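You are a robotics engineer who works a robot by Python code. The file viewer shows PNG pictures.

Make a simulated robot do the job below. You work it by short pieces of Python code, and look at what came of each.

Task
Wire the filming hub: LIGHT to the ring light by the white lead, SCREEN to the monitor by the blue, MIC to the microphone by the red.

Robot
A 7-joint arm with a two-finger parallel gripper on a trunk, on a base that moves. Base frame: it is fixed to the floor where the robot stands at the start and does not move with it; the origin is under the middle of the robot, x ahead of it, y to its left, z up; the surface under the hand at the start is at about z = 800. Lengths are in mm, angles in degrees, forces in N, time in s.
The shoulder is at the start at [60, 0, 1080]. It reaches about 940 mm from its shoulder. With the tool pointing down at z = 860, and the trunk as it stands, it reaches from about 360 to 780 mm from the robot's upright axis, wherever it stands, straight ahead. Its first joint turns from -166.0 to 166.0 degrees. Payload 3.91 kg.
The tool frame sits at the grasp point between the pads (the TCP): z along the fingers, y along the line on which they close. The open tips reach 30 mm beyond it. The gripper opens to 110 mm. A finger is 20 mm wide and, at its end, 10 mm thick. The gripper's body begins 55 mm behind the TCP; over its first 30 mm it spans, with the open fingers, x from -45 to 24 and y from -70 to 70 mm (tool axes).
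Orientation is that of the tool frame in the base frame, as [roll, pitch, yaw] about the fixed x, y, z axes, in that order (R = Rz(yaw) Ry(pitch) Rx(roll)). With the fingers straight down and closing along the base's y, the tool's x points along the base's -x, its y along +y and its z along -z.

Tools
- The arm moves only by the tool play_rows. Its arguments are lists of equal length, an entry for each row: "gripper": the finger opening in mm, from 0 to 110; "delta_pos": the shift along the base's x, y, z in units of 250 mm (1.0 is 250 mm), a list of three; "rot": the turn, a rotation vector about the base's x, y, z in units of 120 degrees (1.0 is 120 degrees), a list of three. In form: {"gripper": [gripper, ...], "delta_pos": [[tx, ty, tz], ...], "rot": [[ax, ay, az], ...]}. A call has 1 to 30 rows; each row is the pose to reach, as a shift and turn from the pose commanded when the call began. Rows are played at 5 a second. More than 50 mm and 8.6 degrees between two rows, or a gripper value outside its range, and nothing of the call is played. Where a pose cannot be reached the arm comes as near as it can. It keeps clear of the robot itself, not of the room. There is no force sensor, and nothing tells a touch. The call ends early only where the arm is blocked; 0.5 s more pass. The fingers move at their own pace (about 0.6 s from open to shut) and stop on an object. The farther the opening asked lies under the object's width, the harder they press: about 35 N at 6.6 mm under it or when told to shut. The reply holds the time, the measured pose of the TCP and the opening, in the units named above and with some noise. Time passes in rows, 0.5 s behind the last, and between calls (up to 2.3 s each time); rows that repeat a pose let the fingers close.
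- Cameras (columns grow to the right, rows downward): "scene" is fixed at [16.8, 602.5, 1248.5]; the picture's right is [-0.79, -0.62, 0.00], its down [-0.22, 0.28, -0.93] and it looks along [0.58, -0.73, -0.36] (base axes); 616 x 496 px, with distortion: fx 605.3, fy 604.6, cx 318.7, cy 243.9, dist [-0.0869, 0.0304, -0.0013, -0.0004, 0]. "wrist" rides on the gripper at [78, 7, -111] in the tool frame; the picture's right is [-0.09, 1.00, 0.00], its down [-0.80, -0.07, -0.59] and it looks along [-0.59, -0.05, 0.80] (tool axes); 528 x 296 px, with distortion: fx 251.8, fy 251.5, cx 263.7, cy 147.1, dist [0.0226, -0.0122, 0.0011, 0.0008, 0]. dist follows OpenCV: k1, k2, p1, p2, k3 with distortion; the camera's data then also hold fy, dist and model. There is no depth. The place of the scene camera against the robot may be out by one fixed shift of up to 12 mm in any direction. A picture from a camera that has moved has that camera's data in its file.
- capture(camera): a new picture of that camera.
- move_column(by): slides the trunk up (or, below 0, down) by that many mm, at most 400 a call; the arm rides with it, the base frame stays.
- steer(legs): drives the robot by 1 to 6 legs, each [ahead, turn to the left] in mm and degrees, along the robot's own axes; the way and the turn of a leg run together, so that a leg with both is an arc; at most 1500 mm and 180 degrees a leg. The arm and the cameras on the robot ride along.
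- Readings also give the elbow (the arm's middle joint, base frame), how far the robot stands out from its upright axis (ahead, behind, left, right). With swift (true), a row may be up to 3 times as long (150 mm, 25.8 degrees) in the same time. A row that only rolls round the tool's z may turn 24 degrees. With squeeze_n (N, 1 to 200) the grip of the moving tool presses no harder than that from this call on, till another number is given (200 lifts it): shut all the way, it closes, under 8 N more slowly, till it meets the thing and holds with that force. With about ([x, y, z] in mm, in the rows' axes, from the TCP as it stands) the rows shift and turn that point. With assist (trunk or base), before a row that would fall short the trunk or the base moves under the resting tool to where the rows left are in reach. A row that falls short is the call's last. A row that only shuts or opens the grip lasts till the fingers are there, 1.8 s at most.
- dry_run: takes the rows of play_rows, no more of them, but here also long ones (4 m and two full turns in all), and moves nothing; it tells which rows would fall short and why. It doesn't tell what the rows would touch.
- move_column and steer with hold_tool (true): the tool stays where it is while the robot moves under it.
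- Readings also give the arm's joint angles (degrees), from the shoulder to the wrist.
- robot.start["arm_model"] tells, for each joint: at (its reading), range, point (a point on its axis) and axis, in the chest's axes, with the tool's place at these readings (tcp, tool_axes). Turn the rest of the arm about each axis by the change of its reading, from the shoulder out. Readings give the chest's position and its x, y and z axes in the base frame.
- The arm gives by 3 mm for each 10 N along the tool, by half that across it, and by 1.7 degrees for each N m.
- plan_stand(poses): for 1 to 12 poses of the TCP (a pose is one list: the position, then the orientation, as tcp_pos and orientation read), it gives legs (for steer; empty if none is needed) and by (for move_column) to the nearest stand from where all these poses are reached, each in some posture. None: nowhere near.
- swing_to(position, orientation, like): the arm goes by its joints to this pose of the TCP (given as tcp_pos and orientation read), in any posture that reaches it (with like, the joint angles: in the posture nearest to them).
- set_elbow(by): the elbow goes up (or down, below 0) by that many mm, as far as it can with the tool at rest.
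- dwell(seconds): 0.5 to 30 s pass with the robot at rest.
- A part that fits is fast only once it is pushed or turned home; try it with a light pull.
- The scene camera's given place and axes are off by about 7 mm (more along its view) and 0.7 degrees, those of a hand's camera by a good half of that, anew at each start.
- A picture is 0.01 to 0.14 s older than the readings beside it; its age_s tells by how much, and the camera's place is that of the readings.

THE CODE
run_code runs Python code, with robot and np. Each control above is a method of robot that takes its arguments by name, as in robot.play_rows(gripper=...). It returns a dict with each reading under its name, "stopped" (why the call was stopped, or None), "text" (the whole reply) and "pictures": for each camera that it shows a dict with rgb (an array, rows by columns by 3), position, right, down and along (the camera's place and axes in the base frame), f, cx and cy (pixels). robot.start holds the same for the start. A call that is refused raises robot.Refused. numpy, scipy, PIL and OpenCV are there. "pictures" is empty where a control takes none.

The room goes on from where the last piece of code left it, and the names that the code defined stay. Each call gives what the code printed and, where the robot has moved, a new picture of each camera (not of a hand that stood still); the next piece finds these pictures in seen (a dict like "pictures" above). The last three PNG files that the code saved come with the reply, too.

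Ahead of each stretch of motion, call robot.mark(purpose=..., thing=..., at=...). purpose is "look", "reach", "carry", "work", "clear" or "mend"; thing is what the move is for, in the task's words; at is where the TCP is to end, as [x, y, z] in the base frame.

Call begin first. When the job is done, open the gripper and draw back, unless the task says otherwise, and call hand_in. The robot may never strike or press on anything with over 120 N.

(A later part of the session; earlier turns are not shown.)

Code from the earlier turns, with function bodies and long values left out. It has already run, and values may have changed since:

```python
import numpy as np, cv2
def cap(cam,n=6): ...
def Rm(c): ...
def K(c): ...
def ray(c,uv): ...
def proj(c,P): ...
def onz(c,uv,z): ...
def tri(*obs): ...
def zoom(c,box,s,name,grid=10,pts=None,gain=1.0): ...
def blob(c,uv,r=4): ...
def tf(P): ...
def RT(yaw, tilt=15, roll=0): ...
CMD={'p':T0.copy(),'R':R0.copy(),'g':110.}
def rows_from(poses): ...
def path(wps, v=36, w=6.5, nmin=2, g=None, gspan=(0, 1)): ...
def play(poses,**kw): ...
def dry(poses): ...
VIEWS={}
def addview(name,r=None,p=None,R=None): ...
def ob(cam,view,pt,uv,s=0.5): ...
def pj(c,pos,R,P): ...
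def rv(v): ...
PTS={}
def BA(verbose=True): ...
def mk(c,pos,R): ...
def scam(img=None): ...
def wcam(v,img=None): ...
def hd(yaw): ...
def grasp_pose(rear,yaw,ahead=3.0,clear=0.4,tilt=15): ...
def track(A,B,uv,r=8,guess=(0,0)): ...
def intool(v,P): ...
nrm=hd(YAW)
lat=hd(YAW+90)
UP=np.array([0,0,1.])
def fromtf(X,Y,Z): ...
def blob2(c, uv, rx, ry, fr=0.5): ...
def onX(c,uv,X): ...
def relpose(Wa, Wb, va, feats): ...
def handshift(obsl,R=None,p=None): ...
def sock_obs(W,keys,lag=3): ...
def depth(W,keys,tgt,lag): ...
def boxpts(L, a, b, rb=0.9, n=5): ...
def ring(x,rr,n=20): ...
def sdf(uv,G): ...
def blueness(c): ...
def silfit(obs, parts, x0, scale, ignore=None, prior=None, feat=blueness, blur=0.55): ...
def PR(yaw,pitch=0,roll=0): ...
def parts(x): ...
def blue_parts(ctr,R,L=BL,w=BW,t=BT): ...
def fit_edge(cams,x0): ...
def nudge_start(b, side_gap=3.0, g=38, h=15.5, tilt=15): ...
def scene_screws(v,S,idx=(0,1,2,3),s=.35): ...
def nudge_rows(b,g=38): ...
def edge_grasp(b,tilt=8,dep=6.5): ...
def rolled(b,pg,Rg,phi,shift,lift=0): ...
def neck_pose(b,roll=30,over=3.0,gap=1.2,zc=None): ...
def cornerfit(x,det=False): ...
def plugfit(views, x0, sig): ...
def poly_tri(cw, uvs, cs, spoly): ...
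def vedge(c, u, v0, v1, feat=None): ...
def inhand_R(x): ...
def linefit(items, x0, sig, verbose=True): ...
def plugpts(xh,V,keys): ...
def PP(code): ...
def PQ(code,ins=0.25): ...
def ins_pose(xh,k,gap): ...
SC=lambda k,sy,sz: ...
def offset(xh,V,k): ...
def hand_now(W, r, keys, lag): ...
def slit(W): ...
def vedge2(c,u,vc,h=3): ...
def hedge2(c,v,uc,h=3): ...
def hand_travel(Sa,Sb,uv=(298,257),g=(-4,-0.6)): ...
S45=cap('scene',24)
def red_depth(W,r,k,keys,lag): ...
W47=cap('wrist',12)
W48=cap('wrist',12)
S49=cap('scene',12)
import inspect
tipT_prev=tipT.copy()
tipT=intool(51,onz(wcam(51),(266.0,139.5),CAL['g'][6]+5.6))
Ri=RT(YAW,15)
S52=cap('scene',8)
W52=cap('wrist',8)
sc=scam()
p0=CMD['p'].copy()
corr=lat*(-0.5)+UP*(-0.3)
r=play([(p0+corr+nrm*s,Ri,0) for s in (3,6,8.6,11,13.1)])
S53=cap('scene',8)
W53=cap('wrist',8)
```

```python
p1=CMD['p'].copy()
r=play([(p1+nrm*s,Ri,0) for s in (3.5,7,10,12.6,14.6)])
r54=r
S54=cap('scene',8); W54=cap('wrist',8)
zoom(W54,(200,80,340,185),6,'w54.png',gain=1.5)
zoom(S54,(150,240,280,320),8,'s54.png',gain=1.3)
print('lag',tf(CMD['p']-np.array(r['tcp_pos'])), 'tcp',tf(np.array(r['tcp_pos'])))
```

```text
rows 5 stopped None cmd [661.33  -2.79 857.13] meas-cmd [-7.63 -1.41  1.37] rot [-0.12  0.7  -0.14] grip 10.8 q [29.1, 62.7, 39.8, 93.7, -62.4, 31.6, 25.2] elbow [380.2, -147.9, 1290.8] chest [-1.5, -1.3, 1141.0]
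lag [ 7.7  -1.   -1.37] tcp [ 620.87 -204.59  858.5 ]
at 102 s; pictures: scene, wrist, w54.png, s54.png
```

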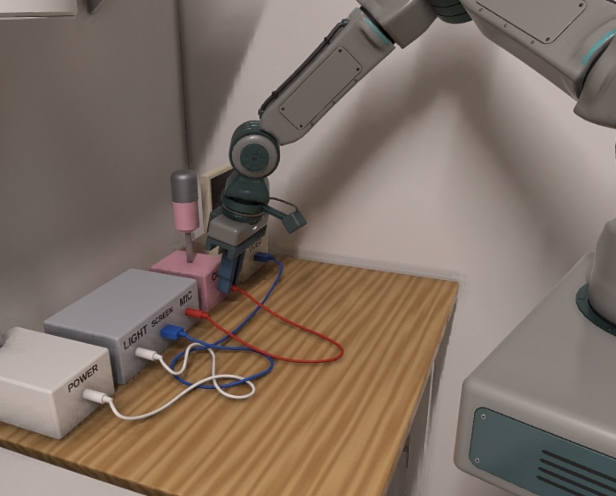

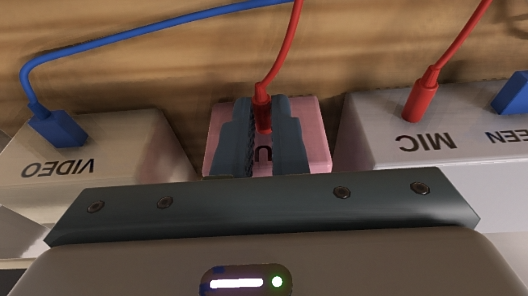

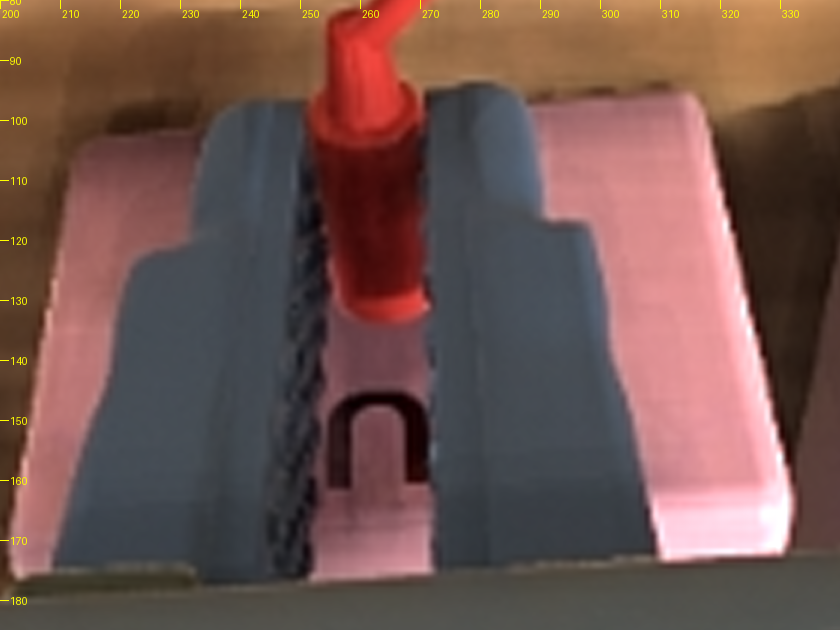

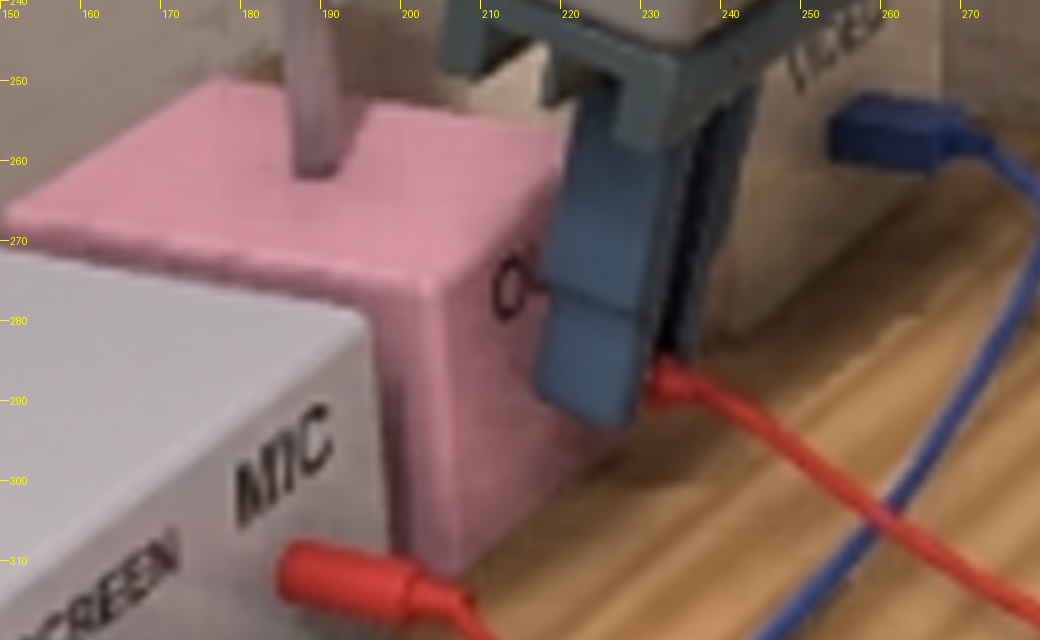

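```python
import cv2
from scipy.optimize import least_squares
from scipy.spatial.transform import Rotation as Rot
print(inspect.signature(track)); 
c52=wcam(52)
print(c52.keys() if isinstance(c52,dict) else type(c52))
def onface(c,uv,X):
    a=np.ravel(onz(c,uv,800.)); b=np.ravel(onz(c,uv,850.))
    t=(X-tf(a)[0])/(tf(b)[0]-tf(a)[0]); return a+(b-a)*t
XF=tf(PTS['OUT'])[0]
Uap=onface(c52,(264.9,164.6),XF)
print('U apex centre',tf(Uap))
for W,nm in ((W52,52),(W53,53),(W54,54)):
    g=W['rgb'].astype(float)[:,:,0]
    u={52:265,53:264,54:263}[nm]
    col=g[130:172,u-1:u+2].mean(1)
    print(nm,col.round(0))
zoom(W48,(200,80,340,185),6,'w48.png',gain=1.5)
zoom(W47,(200,80,340,185),6,'w47.png',gain=1.5)
for k in ('r46','r47','r48'):
    if k in globals(): print(k,tf(np.array(globals()[k]['tcp_pos'])))
```

```text
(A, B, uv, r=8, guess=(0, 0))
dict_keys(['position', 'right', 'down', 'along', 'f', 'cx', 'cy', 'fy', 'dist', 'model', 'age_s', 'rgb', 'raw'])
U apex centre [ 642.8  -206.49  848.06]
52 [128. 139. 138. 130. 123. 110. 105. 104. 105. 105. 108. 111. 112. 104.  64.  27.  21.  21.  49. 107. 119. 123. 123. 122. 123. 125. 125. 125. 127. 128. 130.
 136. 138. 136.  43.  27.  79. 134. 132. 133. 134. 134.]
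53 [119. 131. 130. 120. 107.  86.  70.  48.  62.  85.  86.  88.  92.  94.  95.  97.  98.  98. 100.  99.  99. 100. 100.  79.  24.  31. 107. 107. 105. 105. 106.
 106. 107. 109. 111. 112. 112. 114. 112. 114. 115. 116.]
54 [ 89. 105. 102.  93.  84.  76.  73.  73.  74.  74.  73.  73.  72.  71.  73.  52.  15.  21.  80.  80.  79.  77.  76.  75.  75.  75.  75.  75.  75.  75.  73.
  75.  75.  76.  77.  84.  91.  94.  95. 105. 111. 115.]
at 102 s; pictures: w48.png, w47.png
```

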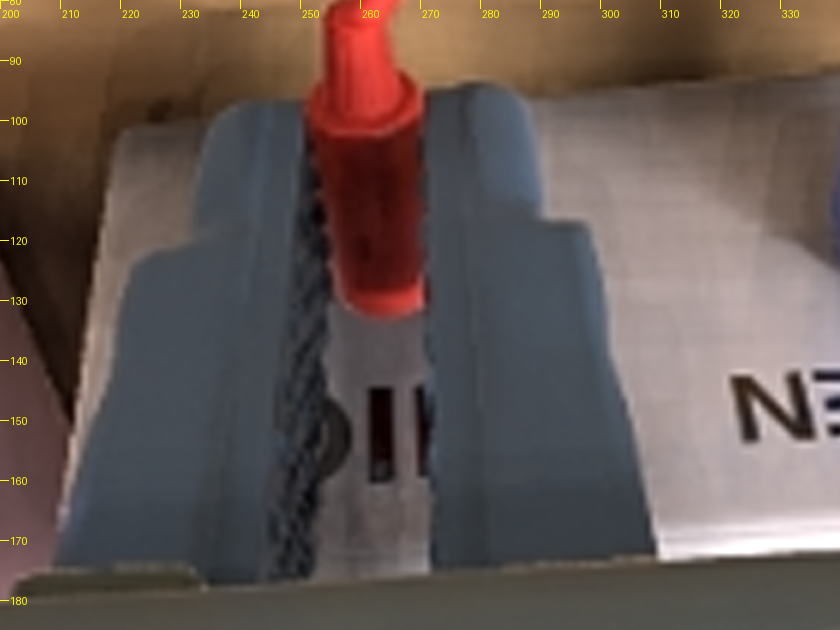

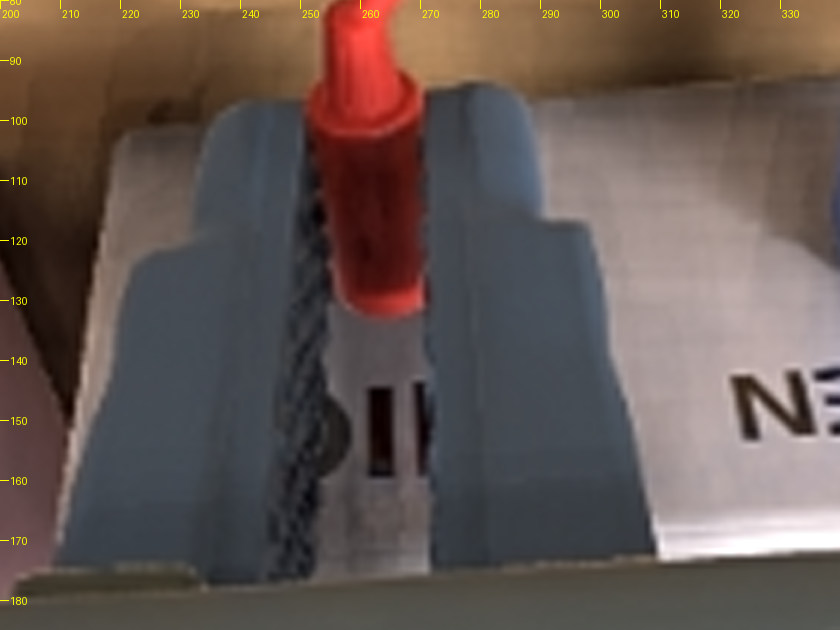

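```python
p2=CMD['p'].copy()
r=play([(p2-nrm*s,Ri,0) for s in (4.4,8.6)])
r55=r
S55=cap('scene',8); W55=cap('wrist',8)
zoom(W55,(200,80,340,185),6,'w55.png',gain=1.5)
print('lag',tf(CMD['p']-np.array(r['tcp_pos'])), 'tcp',tf(np.array(r['tcp_pos'])))
print(track(W54,W55,(263,153),r=8), track(W54,W55,(261,102),r=8))
for W in (W54,W55):
    print(W['rgb'].astype(float)[128:152,262:265,0].mean(1).round(0))
```

```text
rows 2 stopped None cmd [653.15  -5.43 857.13] meas-cmd [0.15 1.23 0.97] rot [ 0.    0.   -0.17] grip 10.8 q [29.0, 61.9, 39.0, 94.9, -63.2, 29.8, 26.4] elbow [379.5, -147.7, 1292.4] chest [-0.1, 1.3, 1141.0]
lag [-0.52 -1.12 -0.97] tcp [ 620.49 -204.47  858.1 ]
[262.96 153.34] [260.92 101.93]
[ 56.  64.  89. 105. 102.  93.  84.  76.  73.  73.  74.  74.  73.  73.  72.  71.  73.  52.  15.  21.  80.  80.  79.  77.]
[ 58.  70. 101. 109. 106.  95.  86.  78.  75.  74.  75.  75.  74.  74.  73.  72.  73.  55.  17.  18.  65.  80.  79.  77.]
at 103 s; pictures: scene, wrist, w55.png
```

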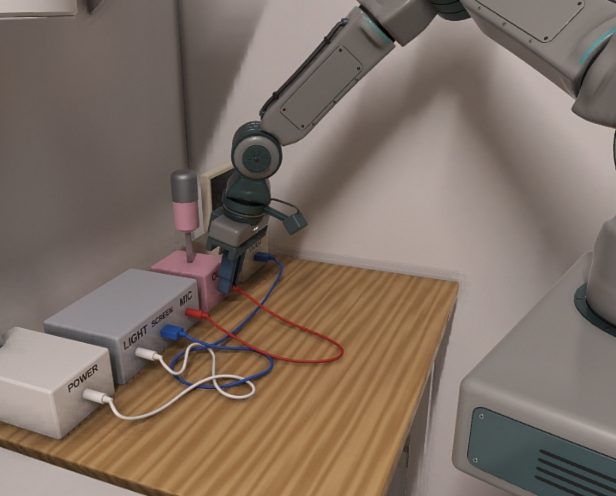

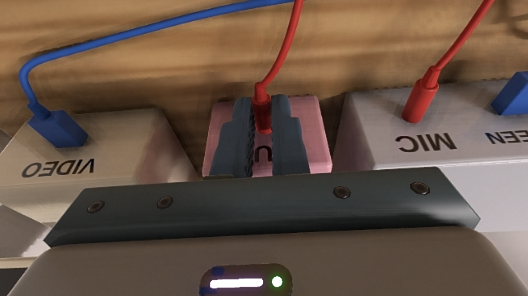

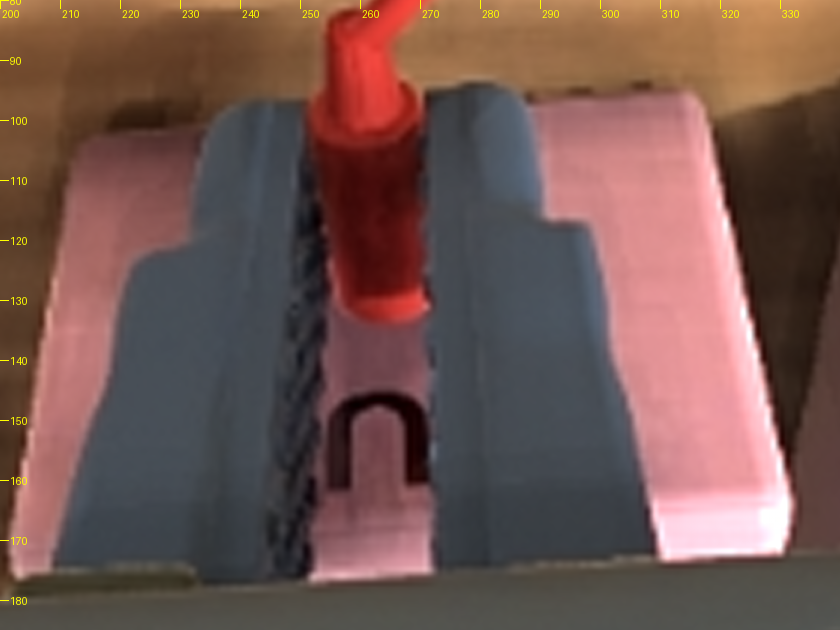

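```python
p3=CMD['p']+nrm*0.5
ax=Ri[:,2]
pf=fromtf(500,-185,985)
robot.mark(purpose='clear',thing='red lead plug in the microphone',at=[float(x) for x in pf])
P=[(p3,Ri,26),(p3-ax*8,Ri,26),(p3-ax*26,Ri,26)]
q0=p3-ax*26
# flowing exit: on along the tool axis, bending back towards the robot
b1=q0-ax*60
ts=[.16,.34,.52,.69,.84,.95,1.0]
for t in ts:
    pt=(1-t)**2*q0+2*t*(1-t)*b1+t*t*pf
    P.append((pt,Ri,float(26+54*max(0,(t-.16)/.84))))
print([tf(x[0]).round(0) for x in P],[round(x[2]) for x in P])
dry(P)
r=play(P)
S56=cap('scene',8); W56=cap('wrist',8)
zoom(S56,(60,225,360,440),4,'s56.png',grid=20,gain=1.1)
zoom(W56,(60,60,528,230),3,'w56.png',grid=20,gain=1.2)
```

```text
[array([ 620., -206.,  857.]), array([ 618., -206.,  865.]), array([ 614., -206.,  882.]), array([ 607., -205.,  900.]), array([ 594., -203.,  920.]), array([ 575., -200.,  939.]), array([ 553., -196.,  956.]), array([ 529., -191.,  970.]), array([ 510., -187.,  980.]), array([ 500., -185.,  985.])] [26, 26, 26, 26, 38, 49, 60, 70, 77, 80]
every row is in reach
rows 10 stopped None cmd [532.65 -22.65 985.  ] meas-cmd [-0.05 -0.35 -0.4 ] rot [-0.21  0.04 -0.02] grip 79.2 q [45.6, 37.8, 50.3, 120.9, -53.8, 28.1, 23.8] elbow [256.6, -159.5, 1421.7] chest [-0.6, -0.1, 1139.0]
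at 105 s; pictures: scene, wrist, s56.png, w56.png
```

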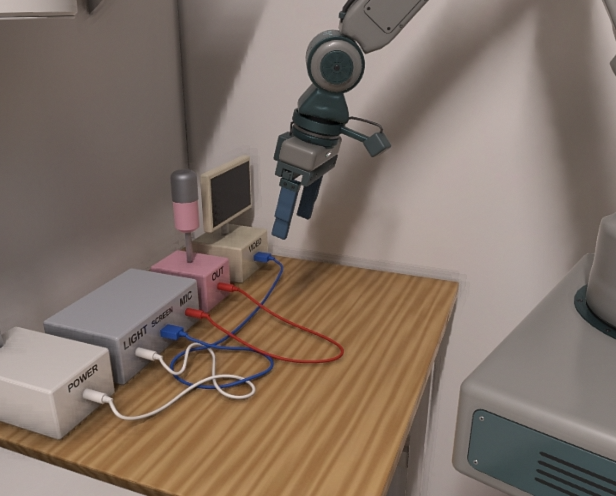

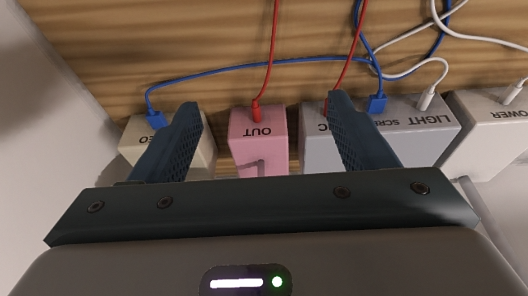

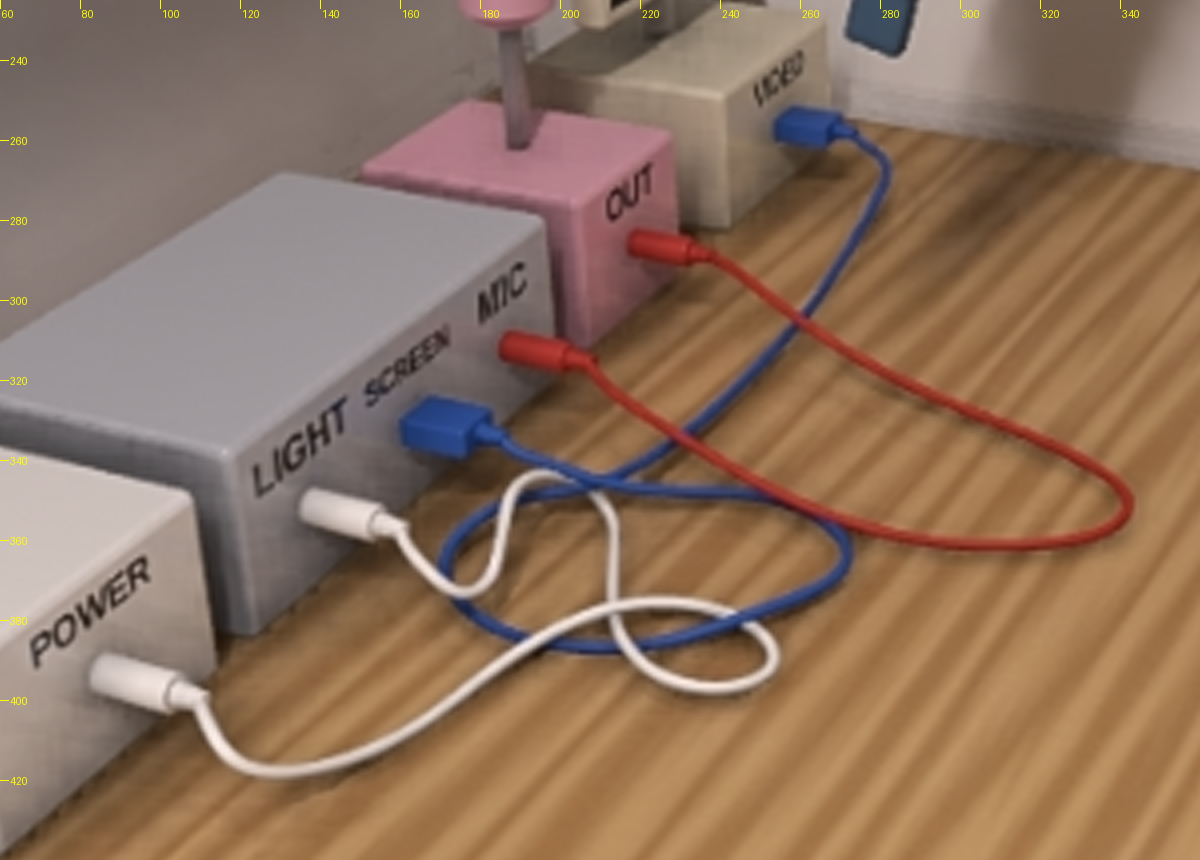

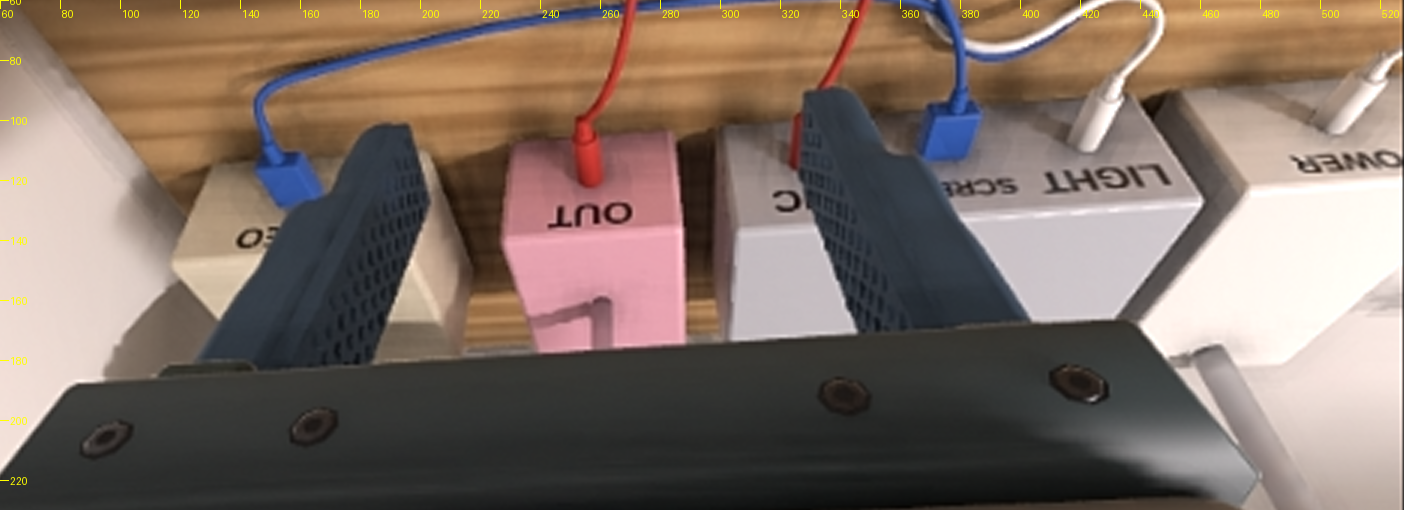

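```python
S0_=robot.start['pictures']['scene']
for nm,uv in dict(POWERlbl=(82,378),LIGHTlbl=(135,336),MIClbl=(186,298),OUTlbl=(217,273),VIDEOlbl=(255,245),mic=(184,204),monitor=(207,178)).items():
    try: print(nm,np.array(track(S0_,S56,uv,r=7))-uv)
    except Exception as ex: print(nm,'err',ex)
for nm,uv in dict(POWER=(98,397),LIGHT=(148,355),SCREEN=(172,332),MIC=(197,314),VIDEO=(264,257)).items():
    print(nm,np.array(track(S49,S56,uv,r=6))-uv)
zoom(S56,(170,240,285,330),10,'s56b.png',grid=10,gain=1.2)
zoom(S56,(70,315,200,415),9,'s56c.png',grid=10,gain=1.1)
```

```text
POWERlbl [0.04 0.04]
LIGHTlbl [0.02 0.07]
MIClbl [0.02 0.03]
OUTlbl [ 0. -0.]
VIDEOlbl [ 0.09 -0.09]
mic [-0.17 -0.01]
monitor [-0.06 -0.01]
POWER [ 0.01 -0.02]
LIGHT [0.06 0.  ]
SCREEN [0.01 0.02]
MIC [-0.01 -0.09]
VIDEO [-0.01 -0.04]
at 105 s; pictures: s56b.png, s56c.png
```

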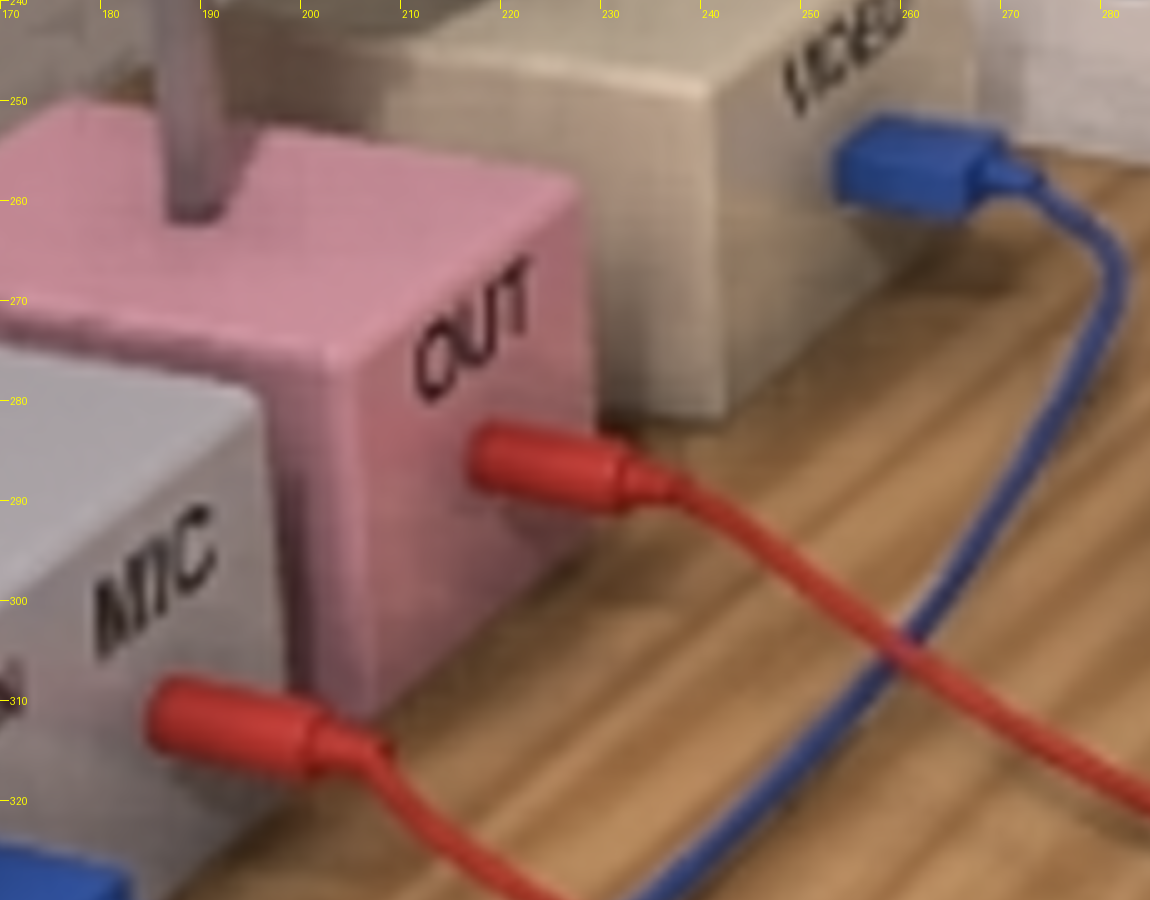

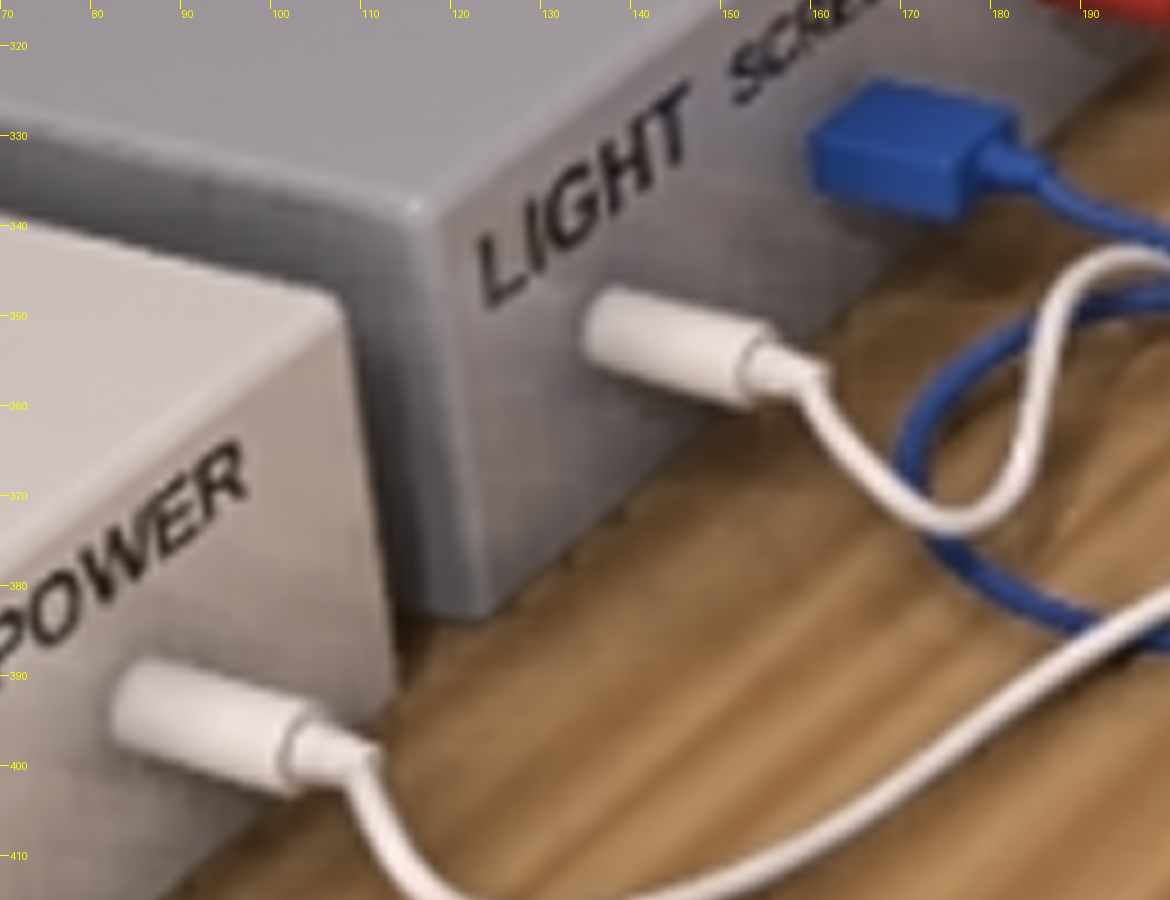

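Request:
hand_in()

```text
Handed in.
```

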